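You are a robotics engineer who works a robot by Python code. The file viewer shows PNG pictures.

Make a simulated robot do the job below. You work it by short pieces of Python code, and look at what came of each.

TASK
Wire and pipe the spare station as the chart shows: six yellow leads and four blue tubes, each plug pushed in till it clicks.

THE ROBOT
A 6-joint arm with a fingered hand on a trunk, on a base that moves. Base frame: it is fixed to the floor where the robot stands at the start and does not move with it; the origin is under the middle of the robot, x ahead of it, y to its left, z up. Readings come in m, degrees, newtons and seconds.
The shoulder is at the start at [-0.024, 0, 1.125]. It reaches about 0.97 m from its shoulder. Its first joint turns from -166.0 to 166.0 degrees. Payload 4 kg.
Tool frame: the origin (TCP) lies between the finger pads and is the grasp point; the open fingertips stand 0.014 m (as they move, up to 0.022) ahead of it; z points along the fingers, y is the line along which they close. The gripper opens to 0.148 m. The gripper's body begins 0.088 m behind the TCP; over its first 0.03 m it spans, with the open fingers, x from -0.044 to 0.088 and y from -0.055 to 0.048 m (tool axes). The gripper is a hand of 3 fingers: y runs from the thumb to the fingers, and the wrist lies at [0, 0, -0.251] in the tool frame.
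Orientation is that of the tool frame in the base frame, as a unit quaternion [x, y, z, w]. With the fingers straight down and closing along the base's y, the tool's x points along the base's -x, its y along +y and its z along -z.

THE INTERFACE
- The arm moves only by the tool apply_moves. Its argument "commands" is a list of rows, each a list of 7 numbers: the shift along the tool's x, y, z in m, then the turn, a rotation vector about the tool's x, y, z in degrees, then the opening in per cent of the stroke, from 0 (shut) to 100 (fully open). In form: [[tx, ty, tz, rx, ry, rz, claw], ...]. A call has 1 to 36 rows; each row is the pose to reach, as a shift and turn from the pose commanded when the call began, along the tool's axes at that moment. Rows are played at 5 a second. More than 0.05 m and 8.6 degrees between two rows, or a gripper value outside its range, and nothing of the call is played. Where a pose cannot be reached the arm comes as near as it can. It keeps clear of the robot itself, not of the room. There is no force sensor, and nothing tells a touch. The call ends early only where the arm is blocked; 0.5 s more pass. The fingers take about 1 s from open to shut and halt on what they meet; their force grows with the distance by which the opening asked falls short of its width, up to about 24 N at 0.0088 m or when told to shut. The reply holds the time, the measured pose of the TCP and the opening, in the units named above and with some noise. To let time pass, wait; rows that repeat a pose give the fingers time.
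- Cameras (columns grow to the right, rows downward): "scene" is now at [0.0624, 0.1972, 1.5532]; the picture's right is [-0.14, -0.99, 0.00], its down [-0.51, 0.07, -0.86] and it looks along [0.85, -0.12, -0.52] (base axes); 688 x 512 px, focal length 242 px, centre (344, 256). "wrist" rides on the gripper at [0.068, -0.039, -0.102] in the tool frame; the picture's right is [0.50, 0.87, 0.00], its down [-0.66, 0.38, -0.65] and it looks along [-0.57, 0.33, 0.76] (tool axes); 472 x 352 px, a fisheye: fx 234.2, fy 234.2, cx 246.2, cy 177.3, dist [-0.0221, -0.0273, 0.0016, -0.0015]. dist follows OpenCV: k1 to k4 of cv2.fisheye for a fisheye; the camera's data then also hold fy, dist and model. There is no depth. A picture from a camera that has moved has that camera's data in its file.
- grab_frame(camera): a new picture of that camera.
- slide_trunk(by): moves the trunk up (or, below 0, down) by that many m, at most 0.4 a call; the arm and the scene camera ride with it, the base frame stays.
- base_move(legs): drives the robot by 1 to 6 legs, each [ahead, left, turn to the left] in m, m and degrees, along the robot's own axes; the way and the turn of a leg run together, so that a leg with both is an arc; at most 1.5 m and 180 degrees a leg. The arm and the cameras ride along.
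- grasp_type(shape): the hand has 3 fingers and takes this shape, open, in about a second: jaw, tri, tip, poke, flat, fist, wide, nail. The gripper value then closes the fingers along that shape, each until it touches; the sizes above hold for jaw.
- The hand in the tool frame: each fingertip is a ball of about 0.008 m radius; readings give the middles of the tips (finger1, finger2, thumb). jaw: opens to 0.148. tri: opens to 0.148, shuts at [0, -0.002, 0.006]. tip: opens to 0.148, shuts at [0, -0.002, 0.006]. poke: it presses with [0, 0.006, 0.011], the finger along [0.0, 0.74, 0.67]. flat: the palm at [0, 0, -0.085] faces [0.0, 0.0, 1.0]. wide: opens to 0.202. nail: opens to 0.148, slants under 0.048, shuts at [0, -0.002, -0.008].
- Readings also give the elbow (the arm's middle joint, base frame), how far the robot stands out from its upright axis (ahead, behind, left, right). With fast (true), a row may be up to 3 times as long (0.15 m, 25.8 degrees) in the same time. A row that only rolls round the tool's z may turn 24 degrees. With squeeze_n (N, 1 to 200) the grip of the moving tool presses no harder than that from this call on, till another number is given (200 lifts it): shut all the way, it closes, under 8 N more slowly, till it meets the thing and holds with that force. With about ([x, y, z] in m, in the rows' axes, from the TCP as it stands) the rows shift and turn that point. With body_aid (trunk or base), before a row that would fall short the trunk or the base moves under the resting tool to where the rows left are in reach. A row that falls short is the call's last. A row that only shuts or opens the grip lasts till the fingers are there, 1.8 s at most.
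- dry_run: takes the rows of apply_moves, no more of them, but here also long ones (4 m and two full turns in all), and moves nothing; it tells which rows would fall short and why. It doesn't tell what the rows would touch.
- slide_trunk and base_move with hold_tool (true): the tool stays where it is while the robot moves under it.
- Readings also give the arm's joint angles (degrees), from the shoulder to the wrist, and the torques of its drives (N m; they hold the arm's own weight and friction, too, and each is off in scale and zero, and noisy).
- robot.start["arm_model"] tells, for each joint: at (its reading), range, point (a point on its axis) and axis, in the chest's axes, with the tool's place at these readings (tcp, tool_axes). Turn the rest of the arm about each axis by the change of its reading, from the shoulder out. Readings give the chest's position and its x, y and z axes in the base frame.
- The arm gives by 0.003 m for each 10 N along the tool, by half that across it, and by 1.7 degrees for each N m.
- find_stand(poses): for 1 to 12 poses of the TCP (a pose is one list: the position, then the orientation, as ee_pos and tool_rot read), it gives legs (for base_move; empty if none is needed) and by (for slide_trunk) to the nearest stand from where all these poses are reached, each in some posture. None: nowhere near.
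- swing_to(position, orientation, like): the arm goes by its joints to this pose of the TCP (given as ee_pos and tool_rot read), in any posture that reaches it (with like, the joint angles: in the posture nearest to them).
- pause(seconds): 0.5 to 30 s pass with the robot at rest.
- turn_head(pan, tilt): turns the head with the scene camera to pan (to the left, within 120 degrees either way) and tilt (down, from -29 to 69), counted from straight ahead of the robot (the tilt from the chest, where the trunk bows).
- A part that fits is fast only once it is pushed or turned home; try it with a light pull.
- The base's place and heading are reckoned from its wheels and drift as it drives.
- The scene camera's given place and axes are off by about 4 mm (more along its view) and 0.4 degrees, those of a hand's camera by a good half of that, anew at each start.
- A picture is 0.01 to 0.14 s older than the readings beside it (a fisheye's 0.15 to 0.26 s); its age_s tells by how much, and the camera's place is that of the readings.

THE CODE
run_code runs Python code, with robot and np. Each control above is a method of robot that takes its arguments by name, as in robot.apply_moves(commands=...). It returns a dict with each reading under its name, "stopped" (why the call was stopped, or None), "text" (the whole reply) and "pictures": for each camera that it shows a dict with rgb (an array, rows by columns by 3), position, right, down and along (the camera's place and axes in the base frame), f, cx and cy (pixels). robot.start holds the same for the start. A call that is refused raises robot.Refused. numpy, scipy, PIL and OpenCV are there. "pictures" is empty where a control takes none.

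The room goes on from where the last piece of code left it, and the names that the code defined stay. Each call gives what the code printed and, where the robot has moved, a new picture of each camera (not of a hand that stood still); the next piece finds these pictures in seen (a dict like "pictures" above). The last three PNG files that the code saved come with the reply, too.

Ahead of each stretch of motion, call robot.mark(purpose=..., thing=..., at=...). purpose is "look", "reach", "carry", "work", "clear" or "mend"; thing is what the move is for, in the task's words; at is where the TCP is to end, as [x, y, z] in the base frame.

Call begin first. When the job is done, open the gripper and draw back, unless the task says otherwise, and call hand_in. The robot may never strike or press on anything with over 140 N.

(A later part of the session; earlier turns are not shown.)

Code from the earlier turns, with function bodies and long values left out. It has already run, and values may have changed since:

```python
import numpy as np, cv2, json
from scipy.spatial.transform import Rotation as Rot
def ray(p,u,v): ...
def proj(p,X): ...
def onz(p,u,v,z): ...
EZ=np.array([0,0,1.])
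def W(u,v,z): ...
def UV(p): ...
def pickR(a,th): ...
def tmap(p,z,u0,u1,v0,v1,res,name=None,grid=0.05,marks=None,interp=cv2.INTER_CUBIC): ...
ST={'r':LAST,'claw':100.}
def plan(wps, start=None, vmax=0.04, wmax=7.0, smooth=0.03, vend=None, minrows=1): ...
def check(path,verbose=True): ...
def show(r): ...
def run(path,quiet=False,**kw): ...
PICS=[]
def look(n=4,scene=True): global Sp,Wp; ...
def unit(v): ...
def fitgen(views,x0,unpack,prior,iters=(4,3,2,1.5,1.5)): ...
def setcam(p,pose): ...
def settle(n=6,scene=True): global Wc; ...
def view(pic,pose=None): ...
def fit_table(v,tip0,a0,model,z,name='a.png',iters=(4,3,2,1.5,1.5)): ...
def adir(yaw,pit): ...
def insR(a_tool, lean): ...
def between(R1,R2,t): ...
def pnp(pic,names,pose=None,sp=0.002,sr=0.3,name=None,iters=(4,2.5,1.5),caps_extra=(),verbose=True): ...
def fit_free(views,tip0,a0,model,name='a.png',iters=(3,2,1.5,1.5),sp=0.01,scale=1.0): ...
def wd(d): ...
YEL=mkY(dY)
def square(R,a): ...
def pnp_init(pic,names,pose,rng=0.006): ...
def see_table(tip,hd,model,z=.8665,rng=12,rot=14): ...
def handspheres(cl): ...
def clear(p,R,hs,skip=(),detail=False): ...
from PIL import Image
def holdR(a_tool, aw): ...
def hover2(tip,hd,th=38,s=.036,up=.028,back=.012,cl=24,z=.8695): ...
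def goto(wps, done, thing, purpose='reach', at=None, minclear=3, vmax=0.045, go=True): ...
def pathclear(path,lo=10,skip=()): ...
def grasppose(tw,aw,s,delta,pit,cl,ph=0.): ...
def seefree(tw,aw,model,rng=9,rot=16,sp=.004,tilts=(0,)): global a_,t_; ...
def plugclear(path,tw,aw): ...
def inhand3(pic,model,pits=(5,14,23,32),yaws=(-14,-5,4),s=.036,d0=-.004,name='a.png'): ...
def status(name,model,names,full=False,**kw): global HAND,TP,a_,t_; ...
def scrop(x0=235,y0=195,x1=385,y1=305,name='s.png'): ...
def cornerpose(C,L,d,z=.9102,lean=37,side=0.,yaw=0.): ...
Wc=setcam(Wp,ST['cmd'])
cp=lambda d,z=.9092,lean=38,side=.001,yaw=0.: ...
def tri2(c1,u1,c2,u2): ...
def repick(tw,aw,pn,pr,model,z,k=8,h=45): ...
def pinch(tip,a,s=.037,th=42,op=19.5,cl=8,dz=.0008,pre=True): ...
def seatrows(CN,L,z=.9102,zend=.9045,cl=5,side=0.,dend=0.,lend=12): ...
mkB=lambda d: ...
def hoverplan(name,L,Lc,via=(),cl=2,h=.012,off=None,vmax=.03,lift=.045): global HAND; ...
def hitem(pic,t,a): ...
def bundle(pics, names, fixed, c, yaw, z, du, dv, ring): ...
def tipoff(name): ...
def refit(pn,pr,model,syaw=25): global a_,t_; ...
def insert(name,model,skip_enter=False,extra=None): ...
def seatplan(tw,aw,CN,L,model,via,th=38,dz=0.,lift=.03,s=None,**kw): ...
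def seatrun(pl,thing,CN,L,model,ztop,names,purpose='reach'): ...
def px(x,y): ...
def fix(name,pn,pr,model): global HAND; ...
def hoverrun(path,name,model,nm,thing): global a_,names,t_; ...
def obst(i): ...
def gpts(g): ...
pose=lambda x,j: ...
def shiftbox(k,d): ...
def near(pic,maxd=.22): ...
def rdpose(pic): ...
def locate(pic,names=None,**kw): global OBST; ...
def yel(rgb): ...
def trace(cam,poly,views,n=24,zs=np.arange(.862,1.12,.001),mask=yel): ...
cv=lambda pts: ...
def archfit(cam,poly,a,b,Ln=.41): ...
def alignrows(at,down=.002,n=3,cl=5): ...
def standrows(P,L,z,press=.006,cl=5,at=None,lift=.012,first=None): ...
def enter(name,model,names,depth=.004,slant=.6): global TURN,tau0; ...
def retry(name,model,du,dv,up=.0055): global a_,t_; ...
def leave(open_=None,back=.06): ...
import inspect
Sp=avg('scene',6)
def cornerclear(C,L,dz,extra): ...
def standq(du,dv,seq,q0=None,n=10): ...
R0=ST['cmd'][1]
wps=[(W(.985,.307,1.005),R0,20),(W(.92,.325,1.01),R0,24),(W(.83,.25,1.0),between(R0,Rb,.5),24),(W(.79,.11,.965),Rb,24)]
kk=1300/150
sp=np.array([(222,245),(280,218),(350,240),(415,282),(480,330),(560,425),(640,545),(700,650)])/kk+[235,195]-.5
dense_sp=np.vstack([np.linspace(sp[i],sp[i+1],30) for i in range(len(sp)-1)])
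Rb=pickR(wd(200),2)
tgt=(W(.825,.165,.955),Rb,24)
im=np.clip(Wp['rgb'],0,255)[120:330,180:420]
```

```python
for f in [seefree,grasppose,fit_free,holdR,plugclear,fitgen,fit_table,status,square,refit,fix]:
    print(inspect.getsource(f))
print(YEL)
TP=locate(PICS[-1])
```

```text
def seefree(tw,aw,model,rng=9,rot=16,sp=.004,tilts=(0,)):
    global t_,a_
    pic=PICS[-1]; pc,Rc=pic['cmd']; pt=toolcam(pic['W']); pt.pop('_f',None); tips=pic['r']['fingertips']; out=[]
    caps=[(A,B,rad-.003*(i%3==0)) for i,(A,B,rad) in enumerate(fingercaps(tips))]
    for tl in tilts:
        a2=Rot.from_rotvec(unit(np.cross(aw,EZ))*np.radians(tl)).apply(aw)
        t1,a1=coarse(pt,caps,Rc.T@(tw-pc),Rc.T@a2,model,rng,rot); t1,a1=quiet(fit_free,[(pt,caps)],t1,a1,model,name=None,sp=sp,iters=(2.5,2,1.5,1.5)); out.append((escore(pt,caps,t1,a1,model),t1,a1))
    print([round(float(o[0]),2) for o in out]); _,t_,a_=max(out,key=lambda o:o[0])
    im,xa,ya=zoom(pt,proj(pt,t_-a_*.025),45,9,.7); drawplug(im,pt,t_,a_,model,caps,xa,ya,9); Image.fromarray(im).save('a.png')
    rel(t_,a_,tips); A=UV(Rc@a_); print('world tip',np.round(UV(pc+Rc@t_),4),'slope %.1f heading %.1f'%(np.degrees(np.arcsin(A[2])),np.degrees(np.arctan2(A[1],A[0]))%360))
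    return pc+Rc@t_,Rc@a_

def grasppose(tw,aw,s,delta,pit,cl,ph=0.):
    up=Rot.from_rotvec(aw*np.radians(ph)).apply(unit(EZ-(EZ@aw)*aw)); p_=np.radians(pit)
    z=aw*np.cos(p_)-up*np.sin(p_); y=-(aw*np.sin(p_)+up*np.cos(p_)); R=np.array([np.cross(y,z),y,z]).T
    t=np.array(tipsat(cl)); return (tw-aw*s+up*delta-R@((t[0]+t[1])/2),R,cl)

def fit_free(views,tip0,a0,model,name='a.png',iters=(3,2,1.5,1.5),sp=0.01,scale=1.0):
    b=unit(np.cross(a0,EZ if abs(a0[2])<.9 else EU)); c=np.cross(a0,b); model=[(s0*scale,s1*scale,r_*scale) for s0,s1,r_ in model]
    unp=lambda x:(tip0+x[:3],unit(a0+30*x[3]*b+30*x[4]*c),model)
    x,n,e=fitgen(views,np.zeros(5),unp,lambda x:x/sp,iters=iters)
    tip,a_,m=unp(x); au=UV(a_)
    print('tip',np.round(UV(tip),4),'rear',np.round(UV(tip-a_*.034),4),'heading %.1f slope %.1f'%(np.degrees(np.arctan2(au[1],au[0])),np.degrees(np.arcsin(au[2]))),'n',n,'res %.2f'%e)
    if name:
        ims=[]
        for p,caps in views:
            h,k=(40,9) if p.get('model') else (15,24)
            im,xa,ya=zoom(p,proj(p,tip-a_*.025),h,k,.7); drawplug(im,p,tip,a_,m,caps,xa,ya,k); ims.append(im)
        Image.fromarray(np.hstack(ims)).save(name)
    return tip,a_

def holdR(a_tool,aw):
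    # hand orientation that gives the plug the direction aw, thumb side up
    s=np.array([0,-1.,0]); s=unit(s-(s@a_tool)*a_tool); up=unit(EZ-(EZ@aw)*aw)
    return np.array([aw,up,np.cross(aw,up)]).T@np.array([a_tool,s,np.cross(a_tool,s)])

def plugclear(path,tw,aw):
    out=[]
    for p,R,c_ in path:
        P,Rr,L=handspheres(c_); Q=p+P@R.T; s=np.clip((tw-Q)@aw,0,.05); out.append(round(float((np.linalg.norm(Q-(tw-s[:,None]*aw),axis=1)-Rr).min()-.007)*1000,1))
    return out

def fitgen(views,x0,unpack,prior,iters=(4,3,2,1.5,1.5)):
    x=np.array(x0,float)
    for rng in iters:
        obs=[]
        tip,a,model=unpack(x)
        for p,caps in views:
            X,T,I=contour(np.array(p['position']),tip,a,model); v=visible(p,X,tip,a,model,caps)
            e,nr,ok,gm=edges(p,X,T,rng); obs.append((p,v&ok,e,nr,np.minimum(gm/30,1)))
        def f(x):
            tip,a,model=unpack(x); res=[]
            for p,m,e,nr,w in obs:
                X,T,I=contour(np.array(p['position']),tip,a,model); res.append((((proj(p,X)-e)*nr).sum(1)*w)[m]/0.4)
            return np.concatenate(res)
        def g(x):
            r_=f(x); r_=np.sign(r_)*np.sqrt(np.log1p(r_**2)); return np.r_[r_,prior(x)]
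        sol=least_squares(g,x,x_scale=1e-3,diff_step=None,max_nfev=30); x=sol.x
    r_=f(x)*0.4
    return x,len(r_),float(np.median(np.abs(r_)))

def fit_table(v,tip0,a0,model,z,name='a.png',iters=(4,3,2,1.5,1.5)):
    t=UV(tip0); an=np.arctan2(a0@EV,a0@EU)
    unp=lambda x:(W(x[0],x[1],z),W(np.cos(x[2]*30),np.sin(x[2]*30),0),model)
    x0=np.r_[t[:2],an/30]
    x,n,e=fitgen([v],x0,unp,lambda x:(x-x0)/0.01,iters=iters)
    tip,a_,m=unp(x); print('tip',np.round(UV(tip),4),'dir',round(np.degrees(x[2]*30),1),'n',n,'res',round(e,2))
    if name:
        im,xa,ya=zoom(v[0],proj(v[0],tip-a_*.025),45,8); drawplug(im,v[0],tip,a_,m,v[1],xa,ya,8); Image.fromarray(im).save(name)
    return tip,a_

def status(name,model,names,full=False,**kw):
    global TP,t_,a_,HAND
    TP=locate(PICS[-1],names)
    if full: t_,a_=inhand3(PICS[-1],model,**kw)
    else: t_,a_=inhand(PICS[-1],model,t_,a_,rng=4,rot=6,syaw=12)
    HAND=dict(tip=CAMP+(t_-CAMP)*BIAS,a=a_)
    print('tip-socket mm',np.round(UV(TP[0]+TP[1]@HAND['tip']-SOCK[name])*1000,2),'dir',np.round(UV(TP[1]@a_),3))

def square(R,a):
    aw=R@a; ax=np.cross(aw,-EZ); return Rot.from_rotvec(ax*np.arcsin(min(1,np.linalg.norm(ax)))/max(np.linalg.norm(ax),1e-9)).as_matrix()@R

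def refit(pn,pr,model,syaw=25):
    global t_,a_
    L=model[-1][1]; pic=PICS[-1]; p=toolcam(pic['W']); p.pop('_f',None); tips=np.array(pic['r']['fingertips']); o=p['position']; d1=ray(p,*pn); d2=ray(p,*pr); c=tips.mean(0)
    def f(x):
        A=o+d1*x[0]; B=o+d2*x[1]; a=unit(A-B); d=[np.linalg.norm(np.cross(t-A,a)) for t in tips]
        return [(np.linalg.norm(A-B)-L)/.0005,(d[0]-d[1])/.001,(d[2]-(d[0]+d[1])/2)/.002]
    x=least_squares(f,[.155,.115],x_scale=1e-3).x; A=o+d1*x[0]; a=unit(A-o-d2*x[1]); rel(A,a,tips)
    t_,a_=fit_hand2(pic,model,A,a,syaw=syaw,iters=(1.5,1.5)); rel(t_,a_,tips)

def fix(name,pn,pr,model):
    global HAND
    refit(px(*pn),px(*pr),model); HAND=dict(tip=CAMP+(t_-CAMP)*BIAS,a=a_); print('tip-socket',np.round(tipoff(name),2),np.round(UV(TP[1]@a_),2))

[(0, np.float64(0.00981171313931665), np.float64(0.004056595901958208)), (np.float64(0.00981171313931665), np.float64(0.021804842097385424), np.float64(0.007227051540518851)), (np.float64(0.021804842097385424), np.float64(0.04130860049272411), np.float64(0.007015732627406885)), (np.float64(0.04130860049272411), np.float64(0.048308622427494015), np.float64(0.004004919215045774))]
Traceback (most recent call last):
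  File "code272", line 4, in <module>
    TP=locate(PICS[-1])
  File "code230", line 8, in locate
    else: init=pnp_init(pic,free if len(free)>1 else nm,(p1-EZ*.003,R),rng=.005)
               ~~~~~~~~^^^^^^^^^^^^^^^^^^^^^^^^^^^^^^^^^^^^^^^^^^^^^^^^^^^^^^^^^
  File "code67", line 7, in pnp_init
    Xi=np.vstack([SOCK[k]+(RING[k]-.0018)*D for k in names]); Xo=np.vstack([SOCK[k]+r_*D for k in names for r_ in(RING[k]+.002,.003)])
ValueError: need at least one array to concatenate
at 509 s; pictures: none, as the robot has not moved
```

```python
pic=PICS[-1]; p1,R1=rdpose(pic)
init=pnp_init(pic,['X5','X6'],(p1-EZ*.001,R1),rng=.005); TP=pnp(pic,['X5','X6','X8','X3','S5','S4'],pose=init,sp=.003,sr=.2,iters=(2.5,1.5,1.2))
Wt=setcam(Wp,TP); cp_=lambda x,y:(x/5+180-.5,y/5+120-.5)
A=onz(Wt,*cp_(405,178),.8625); o=np.array(Wt['position']); d=ray(Wt,*cp_(517,302)); print('nose',UV(A))
ts=np.linspace(.1,.3,2000); dist=np.linalg.norm(o+ts[:,None]*d-A,axis=1); i=np.where(np.diff(np.sign(dist-.0483)))[0]
for j in i: B=o+ts[j]*d; a=UV(unit(A-B)); print(UV(B),'slope',np.degrees(np.arcsin(a[2])),'heading',np.degrees(np.arctan2(a[1],a[0]))%360)
B=o+ts[i[0]]*d
v=view(pic,TP); tw,aw=fit_free([v],A,unit(A-B),YEL,iters=(2,1.5,1.5),sp=.002)
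```

```text
pnp: true-cmd mm [0.56 1.26 1.03] deg [ 0.18 -0.01  0.06] dr 0.36 {'X5': (25, 0.2), 'X6': (36, 0.17), 'X8': (9, 0.06), 'X3': (17, 0.22), 'S5': (19, 0.23), 'S4': (19, 0.37)}
nose [0.8775626  0.13831728 0.8625    ]
[0.88522975 0.15559072 0.90699652] slope -66.988065644944 heading 246.0650367586586
[0.92507329 0.1344042  0.85488525] slope 9.075388985672966 heading 175.29163031459507
tip [0.8788 0.1374 0.8605] rear [0.8853 0.15   0.8914] heading -117.3 slope -65.2 n 111 res 0.23
at 509 s; pictures: a.png
```

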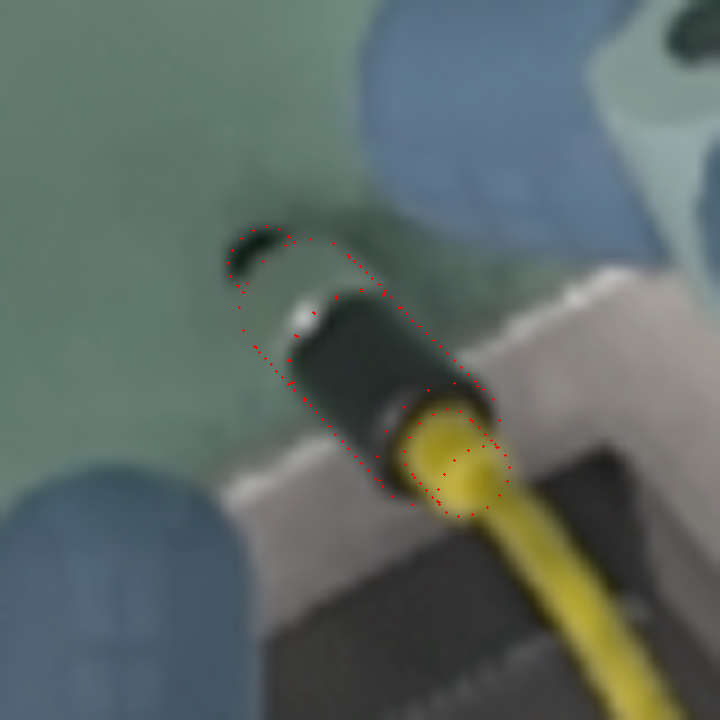

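```python
c2=Wt; c1=setcam(PICS[148]['W'],(PICS[148]['cmd'][0]+W(0,.001,.001),PICS[148]['cmd'][1]))
pl2=np.array([cp_(*q) for q in[(525,315),(580,385),(640,475),(700,575),(780,690)]]+[(403,332),(412,339),(422,345)])
d2=np.vstack([np.linspace(pl2[i],pl2[i+1],40) for i in range(len(pl2)-1)])
CAB=[]
for wx,wy in [(1066,642),(1100,690),(1140,745),(1180,795),(1218,838)]:
    x,y=wx/2.7-.5,wy/2.7-.5; o=np.array(c1['position']); d=ray(c1,x,y); Ps=o+np.linspace(.1,.35,500)[:,None]*d; q=proj(c2,Ps)
    e=np.linalg.norm(q[:,None]-d2[None],axis=2).min(1); j=e.argmin(); print(round(e[j],2),np.round(UV(Ps[j]),3),q[j].round()); CAB.append(Ps[j])
def tripose(tw,aw,s,L,lean,ld,cl,dl=0.):
    R=Rot.from_rotvec(wd(ld+90)*np.radians(lean)).as_matrix()@pickR(wd(L),0)
    return (tw-aw*s-wd(L)*dl-R@np.array([0,0,.005]),R,cl)
for L in(235,245,255,265):
    for lean,ld in((0,0),(7,150),(-7,243)):
        g=tripose(tw,aw,.029,L,lean,ld,16.5); at=g[1].T@aw
        print(L,lean,ld,'tilt',round(np.degrees(np.arccos(at[2]))),clear(g[0],g[1],handspheres(16.5),detail=True)[:2],plugclear([g],tw,aw),np.round(UV(g[0]-g[1][:,2]*.088),3))
```

```text
0.23 [0.902 0.175 0.974] [327. 245.]
1.17 [0.909 0.18  0.991] [343. 266.]
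0.06 [0.922 0.189 1.009] [365. 290.]
0.35 [0.929 0.198 1.03 ] [386. 313.]
0.04 [0.933 0.209 1.051] [406. 334.]
235 0 0 tilt 25 [(-7.3, 'X', 'f1'), (7.0, 'plate', 'f1')] [4.9] [0.884 0.148 0.98 ]
235 7 150 tilt 25 [(-4.2, 'X', 'f1'), (9.5, 'plate', 'f1')] [4.8] [0.875 0.154 0.979]
235 -7 243 tilt 18 [(-9.0, 'X', 'f1'), (6.0, 'plate', 'f1')] [5.5] [0.89  0.158 0.979]
245 0 0 tilt 25 [(-7.3, 'X', 'f1'), (7.0, 'plate', 'f1')] [4.8] [0.884 0.148 0.98 ]
245 7 150 tilt 25 [(-4.3, 'X', 'f1'), (9.3, 'plate', 'f1')] [4.6] [0.875 0.154 0.979]
245 -7 243 tilt 18 [(-9.6, 'X', 'f1'), (5.6, 'plate', 'f1')] [5.6] [0.89  0.158 0.979]
255 0 0 tilt 25 [(-7.2, 'X', 'f1'), (7.0, 'plate', 'f1')] [4.8] [0.884 0.148 0.98 ]
255 7 150 tilt 25 [(-3.9, 'X', 'f1'), (9.0, 'plate', 'f1')] [4.1] [0.875 0.154 0.979]
255 -7 243 tilt 18 [(-8.9, 'X', 'f1'), (5.2, 'plate', 'f1')] [5.4] [0.89  0.158 0.979]
265 0 0 tilt 25 [(-3.3, 'X', 'f1'), (7.0, 'plate', 'f1')] [4.4] [0.884 0.148 0.98 ]
265 7 150 tilt 25 [(-0.7, 'X', 'f1'), (8.6, 'plate', 'f1')] [3.7] [0.875 0.154 0.979]
265 -7 243 tilt 18 [(-3.0, 'X', 'f1'), (4.8, 'plate', 'f1')] [5.1] [0.89  0.158 0.979]
at 509 s; pictures: none, as the robot has not moved
```

```python
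off=W(.0008,.0015,.001)
for L,lean,s in((208,6,.034),(205,8,.034),(200,6,.034),(208,8,.035)):
    g=tripose(tw,aw,s,L,lean,153,16); at=g[1].T@aw
    print(L,lean,s,'tilt',round(np.degrees(np.arccos(at[2]))),np.round(at,2),clear(g[0],g[1],handspheres(16),detail=True)[:2],plugclear([g],tw,aw),np.round(UV(g[0]-g[1][:,2]*.088),3))
L=206; g=tripose(tw,aw,.034,L,7,153,15.5); pg,Rg,_=g; d=wd(L)
wps=[(pg+d*.045+EZ*.012,Rg,24),(pg+d*.024+EZ*.003,Rg,22),(pg+d*.011+EZ*.001,Rg,19)]
path=plan(wps,vmax=.022,wmax=6,smooth=.012)+[(pg+d*.005,Rg,17),(pg+d*.0005,Rg,15.5)]
print(plugclear(path,tw,aw)); print(pathclear(path))
cab=np.array([tw-aw*.048]+CAB); cab=np.vstack([np.linspace(cab[i],cab[i+1],10) for i in range(len(cab)-1)])
for p,R,c in path:
    P,Rr,Lb=handspheres(c); D=np.linalg.norm((p+P@R.T)[:,None]-cab[None],axis=2).min(1)-Rr; print(round(D.min()*1000,1),Lb[D.argmin()],end='; ')
_=check(path)
```

```text
208 6 0.034 tilt 25 [-0.16 -0.4   0.9 ] [(1.4, 'X', 'f1'), (13.4, 'plate', 'f0')] [4.0] [0.877 0.154 0.984]
205 8 0.034 tilt 26 [-0.16 -0.41  0.9 ] [(3.0, 'X', 'f1'), (12.7, 'plate', 'f0')] [4.0] [0.874 0.156 0.983]
200 6 0.034 tilt 25 [-0.21 -0.37  0.9 ] [(3.4, 'X', 'f1'), (12.4, 'plate', 'f0')] [3.6] [0.877 0.154 0.984]
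208 8 0.035 tilt 26 [-0.14 -0.42  0.9 ] [(2.8, 'X', 'f1'), (13.8, 'plate', 'f0')] [4.1] [0.874 0.156 0.984]
[40.9, 32.9, 27.7, 22.2, 10.5, 5.2, 3.7, 3.2, 3.4]
[(74.5, 'X', 'f1'), (63.6, 'X', 'f1'), (48.7, 'table', 'f2'), (33.3, 'table', 'f2'), (21.5, 'X', 'f1'), (12.9, 'X', 'f1'), (9.1, 'X', 'f1'), (5.3, 'X', 'f1'), (2.9, 'X', 'f1')]
39.8 f1; 37.2 f1; 34.7 f1; 29.6 f0; 18.7 f0; 11.3 palm; 6.3 palm; 1.0 palm; -2.0 palm; rows 9 max err 0.0 end q [-19.  33. 100. -13.  35.   3.] min [-20.  25. 100. -14.  32.   2.] max [-18.  33. 109.  -5.  45.   3.] max step [1. 2. 3. 3. 5. 1.]
at 509 s; pictures: none, as the robot has not moved
```

```python
P=[(p-off,R,c) for p,R,c in path]+[(pg-off,Rg,6)]
robot.mark(purpose="reach",thing="free plug of the yellow lead for X6",at=[float(x) for x in P[-1][0]])
run(P,quiet=True,squeeze_n=2); settle(6,False); show(ST['r'])
t_,a_=inhand3(PICS[-1],YEL,pits=(12,22,32),yaws=(-22,-10,2),d0=-.007)
im=np.clip(Wp['rgb'],0,255)[80:300,160:380]; Image.fromarray(cv2.resize((255*(im/255.)**.7).astype(np.uint8),None,fx=4,fy=4,interpolation=cv2.INTER_CUBIC)).save('b.png')
```

```text
pic 150 cam in tool(meas) [ 0.0708 -0.0379 -0.1018] (cmd) [ 0.07   -0.0385 -0.1032]
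cam [-0.4   2.3   1.2   0.06 -0.03 -0.06] read [-0.4  -0.8   1.3   0.09  0.07  0.02] fk [ 0.1  -0.5   1.1   0.12 -0.09 -0.  ]
t 512.4 stopped None uvz [0.8836 0.1481 0.8966] off mm [-0.4 -0.8  1.3] deg [0.09 0.07 0.02] gap 0.0133
  tips [[0.0121, 0.0068, 0.0066], [-0.0132, 0.0083, 0.0053], [0.0004, -0.0132, 0.0063]] 
  q [-18.7, 32.8, 0.0, 100.5, -12.8, 35.1, 2.5] tau [-1.26, -21.23, 0.16, -7.45, 0.02, -0.14, 0.06] chest [0.3141, 0.1136, 1.1293]
[5.41, 5.34, 5.27, 5.26, 5.08]
in hand: tip [ -5.9 -11.6  34.6] yaw,pitch [-7.1 24.1] pinch s 34.3 side -1.0 delta -5.8 n 79 res 0.18
at 512 s; pictures: scene, wrist, a.png, b.png
```

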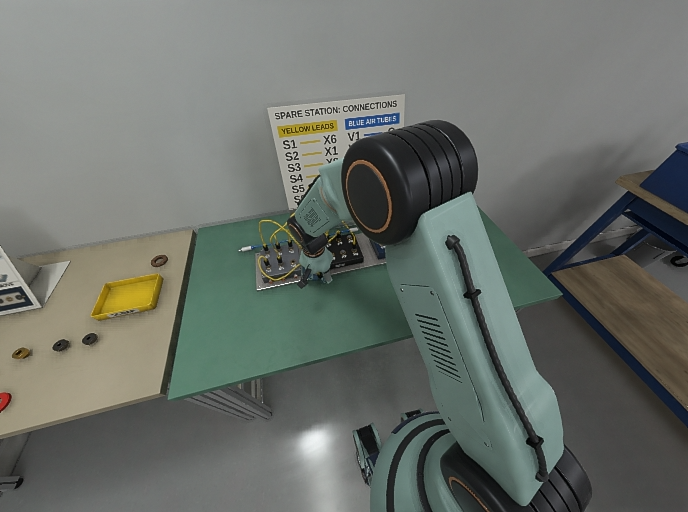

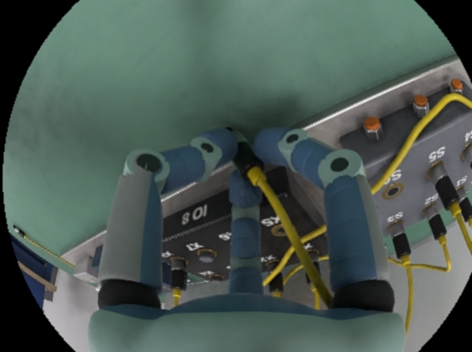

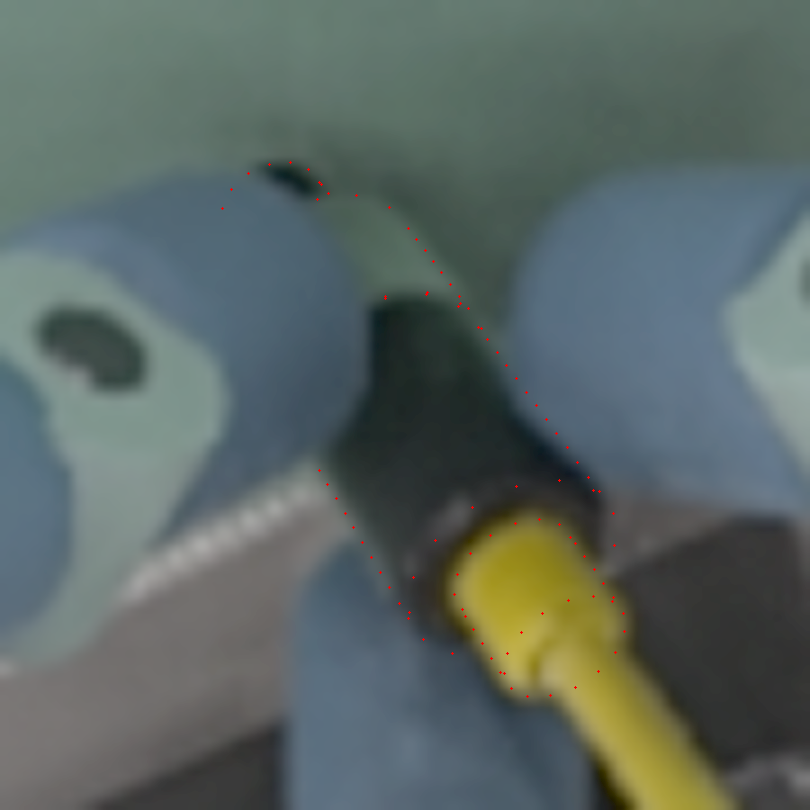

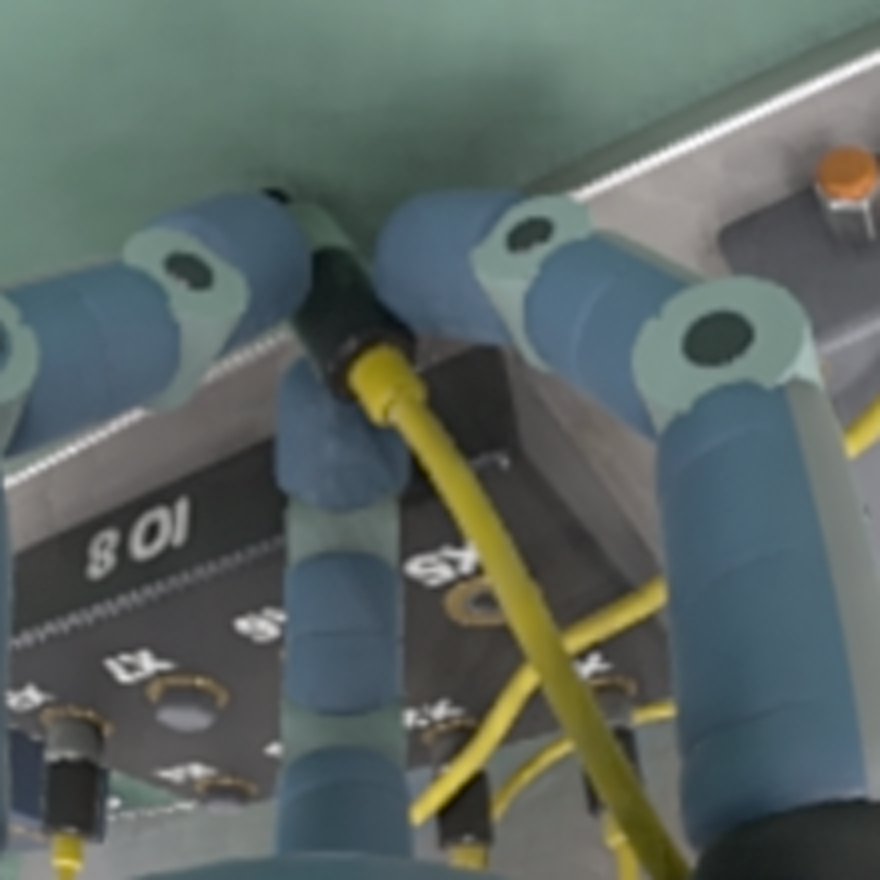

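```python
p0,R0=ST['cmd']; G=np.array([0,0,.0055]); N=p0+R0@t_; G0=p0+R0@G; R2=insR(adir(np.radians(-1),np.radians(6)),207)
G1=N*[1,1,0]+EZ*(G0[2]-.0035); print(UV(N),UV(G0),UV(G1))
path=[]
for k,kz in((.05,.5),(.28,.65),(.52,.75),(.76,.88),(1,1)):
    R=between(R0,R2,k); g=G0+(G1-G0)*[k,k,kz]; path.append((g-R@G,R,5))
print(pathclear(path))
robot.mark(purpose="carry",thing="free plug of the yellow lead, standing it upright in the fingers",at=[float(x) for x in path[-1][0]])
run(path,quiet=True,squeeze_n=2); settle(6,False); show(ST['r'])
t_,a_=inhand3(PICS[-1],YEL,pits=(2,12,22),yaws=(-12,-2,8),d0=-.007)
```

```text
[0.87994839 0.13648432 0.8607796 ] [0.88457725 0.14850722 0.88988437] [0.87994839 0.13648432 0.88638437]
[(3.4, 'X', 'f1'), (3.6, 'X', 'f1'), (3.9, 'X', 'f1'), (4.3, 'X', 'f1'), (4.9, 'X', 'f1')]
pic 151 cam in tool(meas) [ 0.0684 -0.0384 -0.1015] (cmd) [ 0.0688 -0.0383 -0.103 ]
cam [ 0.6   0.7   1.8  -0.13 -0.27 -0.14] read [ 0.3   0.    2.   -0.13 -0.34 -0.07] fk [ 0.2  -0.4   1.4  -0.15 -0.26 -0.14]
t 514.4 stopped None uvz [0.8798 0.1361 0.8939] off mm [0.3 0.  2. ] deg [-0.13 -0.34 -0.07] gap 0.0133
  tips [[0.0109, 0.0072, 0.0058], [-0.0132, 0.0083, 0.0053], [-0.0001, -0.0131, 0.0063]] 
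  q [-14.2, 31.8, 0.0, 102.9, 0.5, 32.1, -13.5] tau [-0.51, -19.4, 0.18, -6.04, -0.01, 0.08, 0.01] chest [0.314, 0.1136, 1.1293]
[5.01, 4.68, 4.65, 4.62, 4.62]
in hand: tip [-1.8 -3.7 34.1] yaw,pitch [0.5 9.2] pinch s 30.0 side -0.6 delta -6.7 n 61 res 0.18
at 514 s; pictures: scene, wrist, a.png
```

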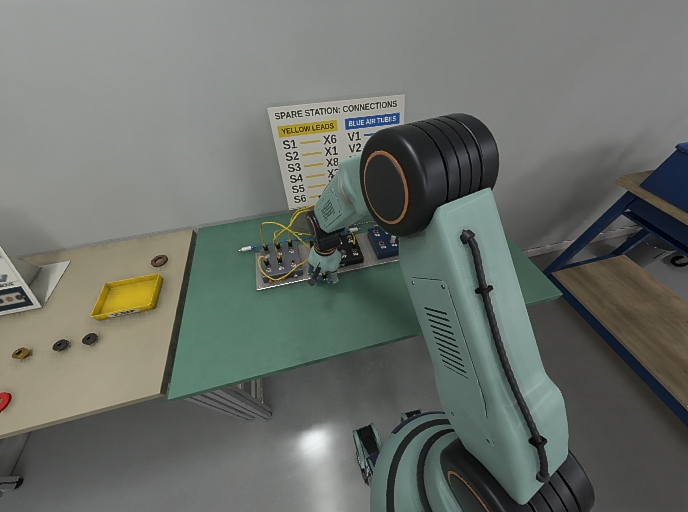

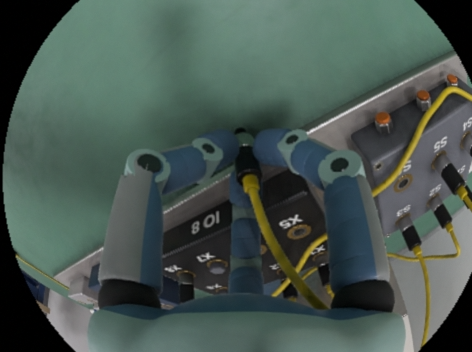

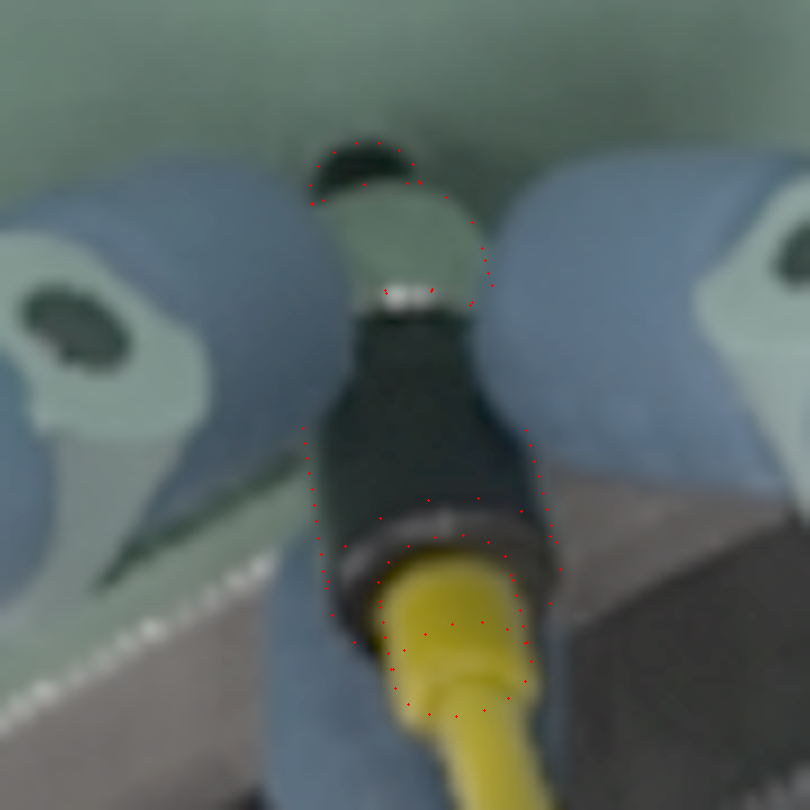

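```python
path=hoverplan('X6',212,207,via=[],off=W(-.0003,.0005,.001),h=.012,lift=.062)
hoverrun(path,'X6',YEL,None,"second plug of the yellow lead to X6")
```

```text
rows 10 max err 0.0 end q [ -9.  35.  86.   1.  46. -25.] min [-14.  26.  86.   1.  32. -25.] max [ -9.  35. 103.   1.  47. -14.] max step [2. 2. 5. 0. 3. 3.]
clear (25.7, 'X2', 'f1') hover (25.7, 'X2', 'f1') seated [(7.9, 'X', 'f2'), (16.1, 'capX7', 'f2'), (18.2, 'X3', 'f1'), (21.1, 'X2', 'f1')]
nose [[0.877, 0.136, 0.871], [0.88, 0.132, 0.917], [0.927, 0.109, 0.924], [0.958, 0.095, 0.916]]
pic 152 cam in tool(meas) [ 0.0686 -0.0375 -0.1022] (cmd) [ 0.0693 -0.0383 -0.1032]
cam [-0.4   1.5   1.3   0.15  0.07 -0.24] read [-1.1   0.2   0.9   0.23 -0.07 -0.17] fk [-0.1  -0.4   1.1   0.08 -0.04 -0.14]
t 517.3 stopped None uvz [0.9569 0.0942 0.9443] off mm [-1.1  0.2  0.9] deg [ 0.23 -0.07 -0.17] gap 0.0124
  tips [[0.011, 0.0057, 0.005], [-0.012, 0.0074, 0.0056], [-0.0006, -0.0118, 0.005]] 
  q [-8.5, 34.8, 0.0, 85.7, 1.5, 46.1, -24.6] tau [-0.69, -23.09, -0.07, -9.19, 0.06, -0.19, 0.05] chest [0.3141, 0.1137, 1.1293]
pnp: true-cmd mm [-0.74  1.28  1.06] deg [ 0.18 -0.09 -0.23] dr 0.05 {'S5': (15, 0.28), 'S6': (36, 0.4), 'X2': (1, 0.42), 'X3': (8, 0.26), 'X5': (36, 0.18), 'X6': (32, 0.08), 'X7': (9, 0.09)}
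[5.17, 4.96, 4.76, 4.7, 4.69]
in hand: tip [-3.  -3.1 33.2] yaw,pitch [-3.2  6.8] pinch s 28.9 side -0.4 delta -6.3 n 56 res 0.20
tip-socket mm [ 2.43 -2.31 11.61] dir [ 0.025 -0.055 -0.998]
at 517 s; pictures: scene, wrist, a.png, b.png
```

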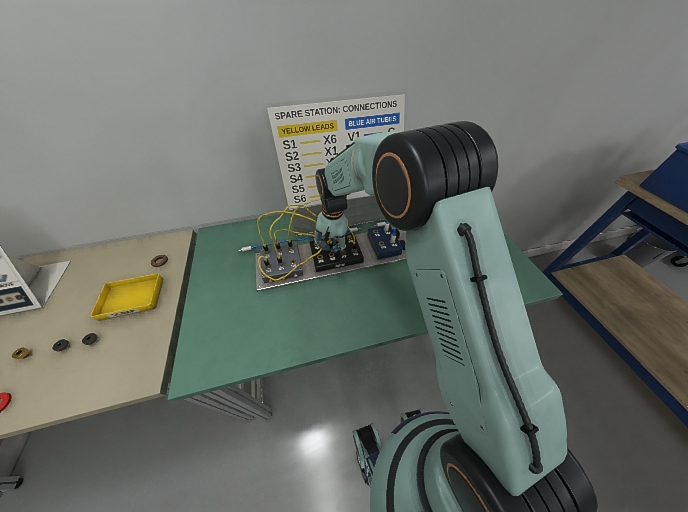

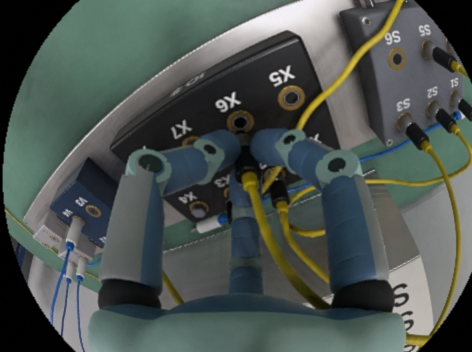

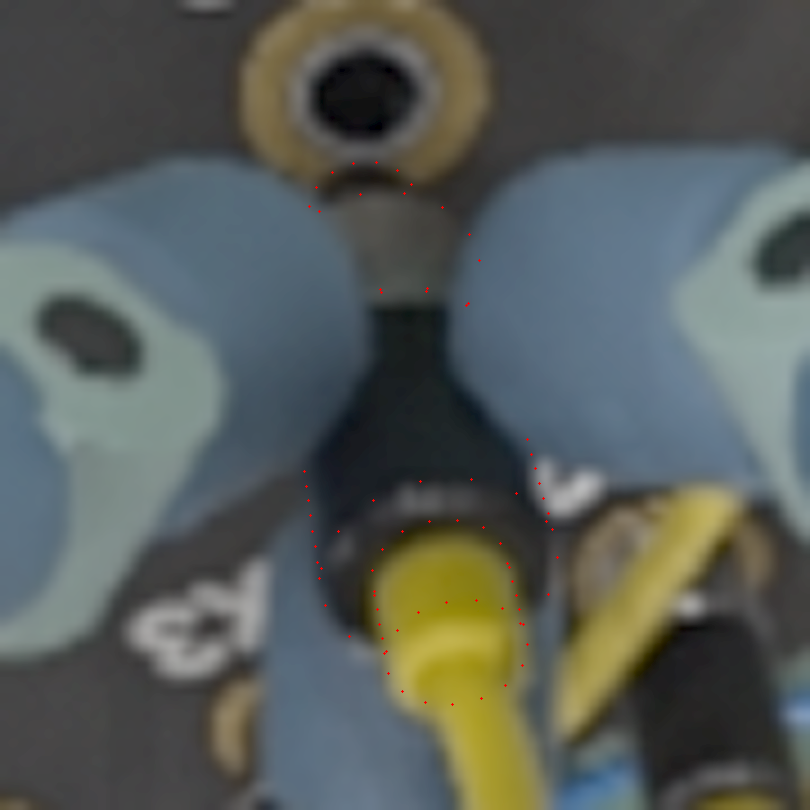

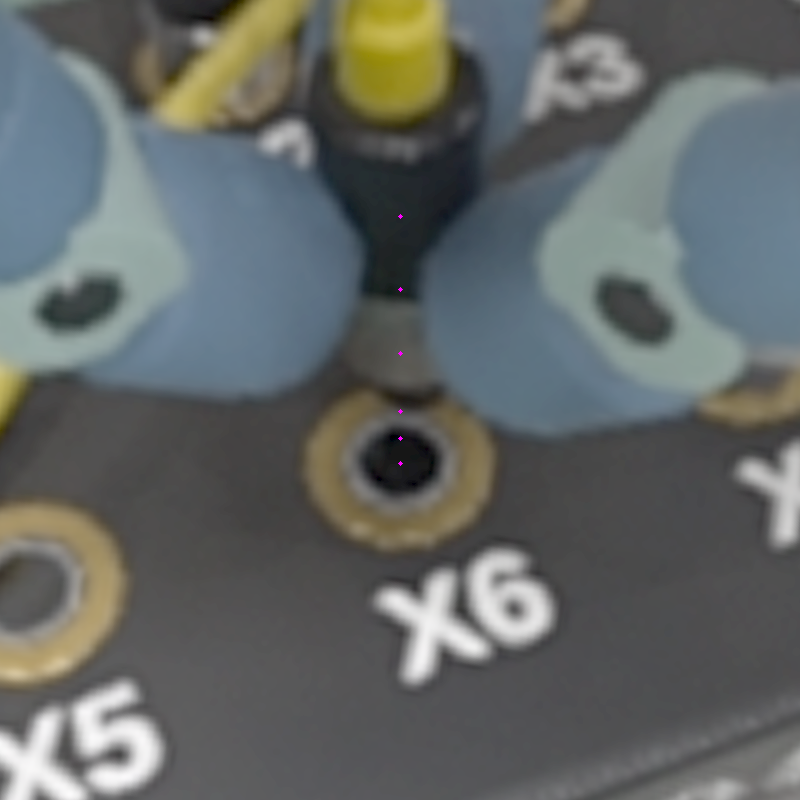

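```python
fix('X6',(366,208),(452,664),YEL)
```

```text
s 27.9 side -0.2 delta -6.7 yaw -2.3 pitch 6.6 tip dists [13.5 13.2 11.6] s of tips [28.6 27.3 26.1]
in hand: tip [-2.5 -3.4 32.1] yaw,pitch [-2.   7.7] pinch s 28.0 side -0.5 delta -6.3 n 68 res 0.19
s 28.0 side -0.5 delta -6.3 yaw -2.0 pitch 7.7 tip dists [13.6 12.7 12. ] s of tips [28.6 27.4 25.8]
tip-socket [ 1.81 -2.04 12.66] [ 0.   -0.05 -1.  ]
at 517 s; pictures: a.png
```

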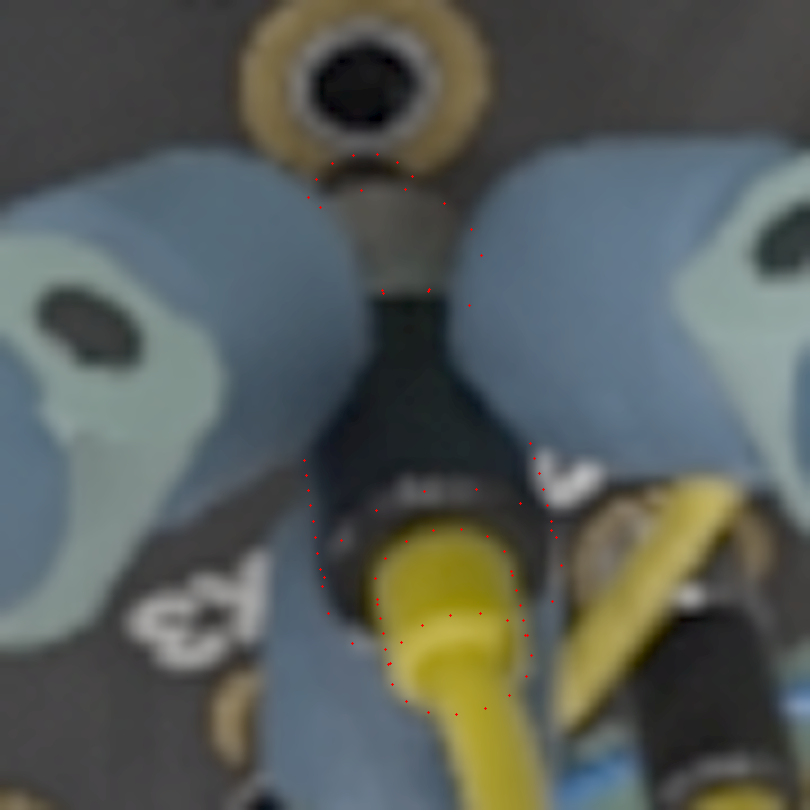

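```python
insert('X6',YEL)
```

```text
pic 153 cam in tool(meas) [ 0.0686 -0.0391 -0.1029] (cmd) [ 0.0691 -0.039  -0.1054]
cam [-0.7   1.4   3.5   0.29  0.02  0.1 ] read [-0.3   0.9   2.3   0.24  0.02  0.18] fk [ 0.1  -1.4   2.3   0.2   0.01  0.09]
t 519.1 stopped None uvz [0.956  0.0953 0.9292] off mm [-0.3  0.9  2.3] deg [0.24 0.02 0.18] gap 0.0125
  tips [[0.0101, 0.0066, 0.0045], [-0.012, 0.0074, 0.0056], [-0.0006, -0.0118, 0.005]] 
  q [-7.2, 35.9, 0.0, 86.7, 6.0, 44.0, -29.1] tau [-0.14, -20.54, -0.16, -7.31, 0.0, -0.3, 0.03] chest [0.3138, 0.1135, 1.1293]
pnp: true-cmd mm [-0.39  1.12  2.95] deg [ 0.31 -0.11  0.11] dr 0.08 {'S3': (21, 0.3), 'S5': (14, 0.49), 'S6': (36, 0.26), 'X2': (12, 0.16), 'X3': (9, 0.17), 'X4': (23, 0.09), 'X5': (36, 0.18), 'X6': (15, 0.08)}
in hand: tip [-2.6 -3.  31.6] yaw,pitch [-1.9  7.4] pinch s 27.7 side -0.5 delta -6.5 n 68 res 0.24
tip-socket mm [ 0.77 -0.04 -1.55] dir [ 0.004  0.006 -1.   ]
F 3.9
pic 154 cam in tool(meas) [ 0.0694 -0.0381 -0.1016] (cmd) [ 0.0697 -0.0385 -0.1118]
cam [-0.7   1.8  10.3   0.4  -0.32  0.13] read [-0.9  -0.3  10.3   0.28 -0.31  0.12] fk [-0.5  -0.   10.3   0.33 -0.38  0.17]
t 521.0 stopped None uvz [0.9553 0.0941 0.9204] off mm [-0.9 -0.3 10.3] deg [ 0.28 -0.31  0.12] gap 0.014
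  tips [[0.0101, 0.0066, 0.0045], [-0.0109, 0.0067, 0.0037], [0.0007, -0.0109, 0.004]] 
  q [-7.2, 36.7, 0.0, 87.1, 6.3, 42.5, -29.5] tau [1.02, -11.15, 0.14, -1.96, -0.33, -0.57, 0.01] chest [0.3122, 0.1137, 1.1295]
pnp: true-cmd mm [-0.89  0.89 10.06] deg [ 0.56 -0.57  0.18] dr 0.00 {'S6': (36, 0.18), 'X2': (14, 0.18), 'X3': (8, 0.06), 'X5': (35, 0.19), 'X6': (6, 0.24)}
in hand: tip [-1.6 -2.1 29.8] yaw,pitch [-2.   6.6] pinch s 26.5 side -0.3 delta -5.7 n 59 res 0.24
tip-socket mm [ 0.55  1.01 -9.21] dir [ 0.024  0.017 -1.   ]
F 18.2
pic 155 cam in tool(meas) [ 0.0677 -0.0387 -0.1012] (cmd) [ 0.0684 -0.0386 -0.0997]
cam [ 0.4   1.5  -2.3   0.21  0.13  0.16] read [-0.5   1.1  -1.9   0.14  0.26  0.04] fk [ 0.3   0.4  -0.6   0.17  0.06  0.14]
t 522.6 stopped None uvz [0.9557 0.0955 0.9233] off mm [-0.5  1.1 -1.9] deg [0.14 0.26 0.04] gap 0.0133
  tips [[0.0101, 0.0066, 0.0045], [-0.0122, 0.0068, 0.0036], [0.0, -0.0116, 0.0045]] 
  q [-7.3, 36.3, 0.0, 86.9, 6.0, 43.4, -29.1] tau [-1.1, -30.73, -0.18, -13.94, 0.23, -0.89, 0.05] chest [0.3143, 0.1147, 1.1303]
pnp: true-cmd mm [-0.57  1.4  -2.3 ] deg [ 0.29 -0.07  0.12] dr 0.04 {'S3': (19, 0.38), 'S5': (12, 0.24), 'S6': (34, 0.37), 'X2': (19, 0.29), 'X3': (7, 0.19), 'X4': (23, 0.17), 'X5': (33, 0.17), 'X6': (7, 0.2)}
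F -11.7
==> pulled: hand rose 2.8 mm
at 523 s; pictures: scene, wrist, a.png, b.png
```

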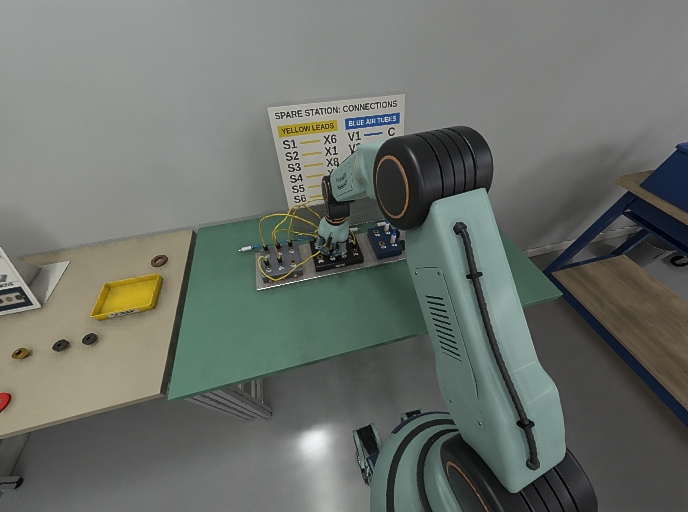

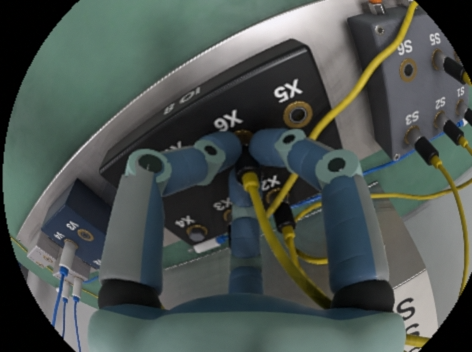

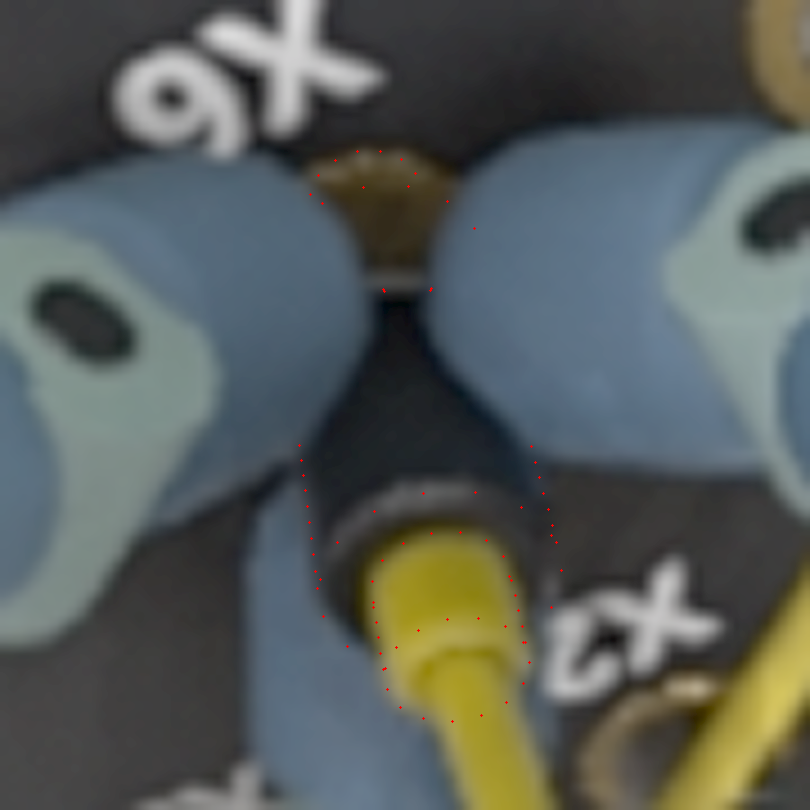

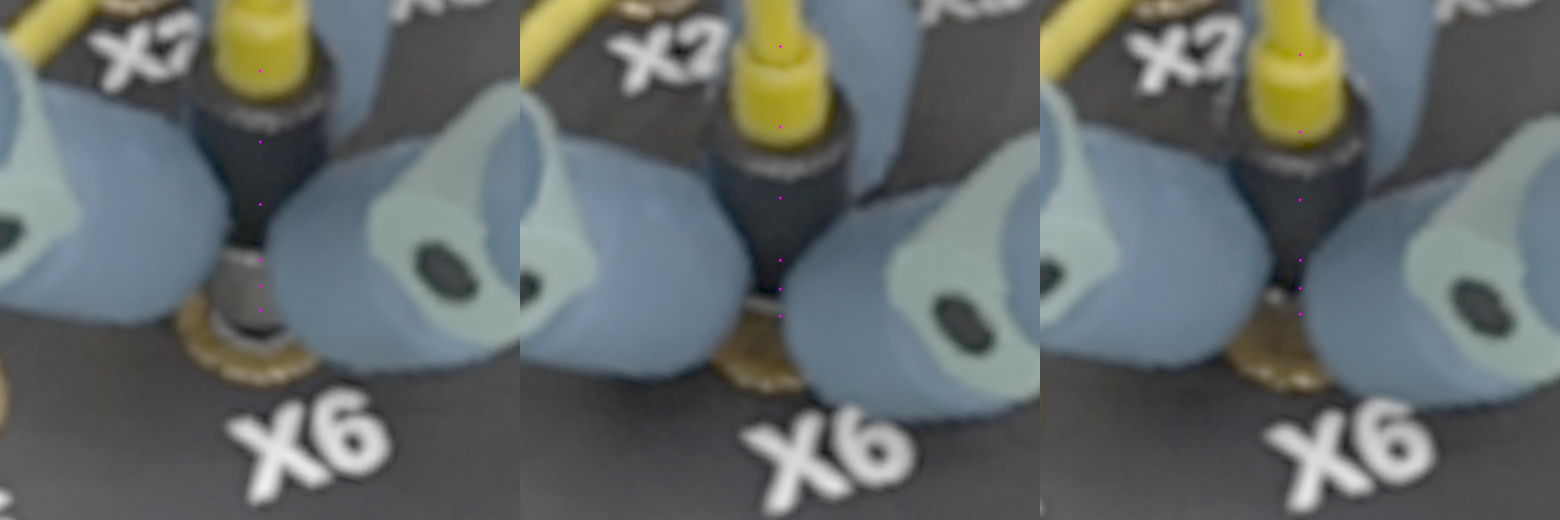

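```python
R0=ST['cmd'][1]; hv=hover2((.748,-.415),180,th=38,s=.0345)
wps=[(W(.905,.068,.995),R0,20),(W(.80,-.06,.99),between(R0,hv[1],.25),24),(W(.78,-.32,.955),between(R0,hv[1],.75),24),hv]
goto(wps,"yellow plug in X6","near plug of the last yellow lead, for S6-X5")
tw,aw=see_table((.748,-.415),180,YEL,z=.867,rng=14)
_=tmap(Sp,.866,.6,1.3,-.65,.62,.001,'b.png',grid=.05); scrop()
```

```text
rows 19 max err 0.0 end q [ 35.  70.  31. -18. 103. -36.] min [ -7.  17.  31. -18.  43. -36.] max [ 35.  70. 109.   6. 103. -28.] max step [ 4.  9. 13.  2.  7.  2.]
clear [(1.0, 'X6', 'f1'), (5.0, 'X6', 'f1'), (8.2, 'X6', 'f1'), (22.7, 'X6', 'f1')] (26.8, 'table', 'f0')
pic 156 cam in tool(meas) [ 0.0691 -0.0395 -0.1021] (cmd) [ 0.0686 -0.0391 -0.1026]
cam [0.7  0.8  0.5  0.04 0.01 0.09] read [ 0.9  -0.6   0.1  -0.01 -0.04  0.14] fk [ 0.7   0.9   0.    0.   -0.01  0.17]
t 528.0 stopped None uvz [ 0.7916 -0.4156  0.9077] off mm [ 0.9 -0.6  0.1] deg [-0.01 -0.04  0.14] gap 0.0334
  tips [[0.023, 0.0132, 0.0063], [-0.0218, 0.0136, 0.0057], [-0.0005, -0.0249, 0.0062]] 
  q [35.4, 70.6, 0.0, 30.9, -17.7, 103.3, -36.0] tau [2.32, -29.3, 0.06, -8.6, -0.26, 0.64, 0.05] chest [0.3138, 0.1153, 1.1295]
tip [ 0.7441 -0.4118  0.867 ] dir 179.7 n 83 res 0.19
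at 528 s; pictures: scene, wrist, a.png, b.png, s.png
```

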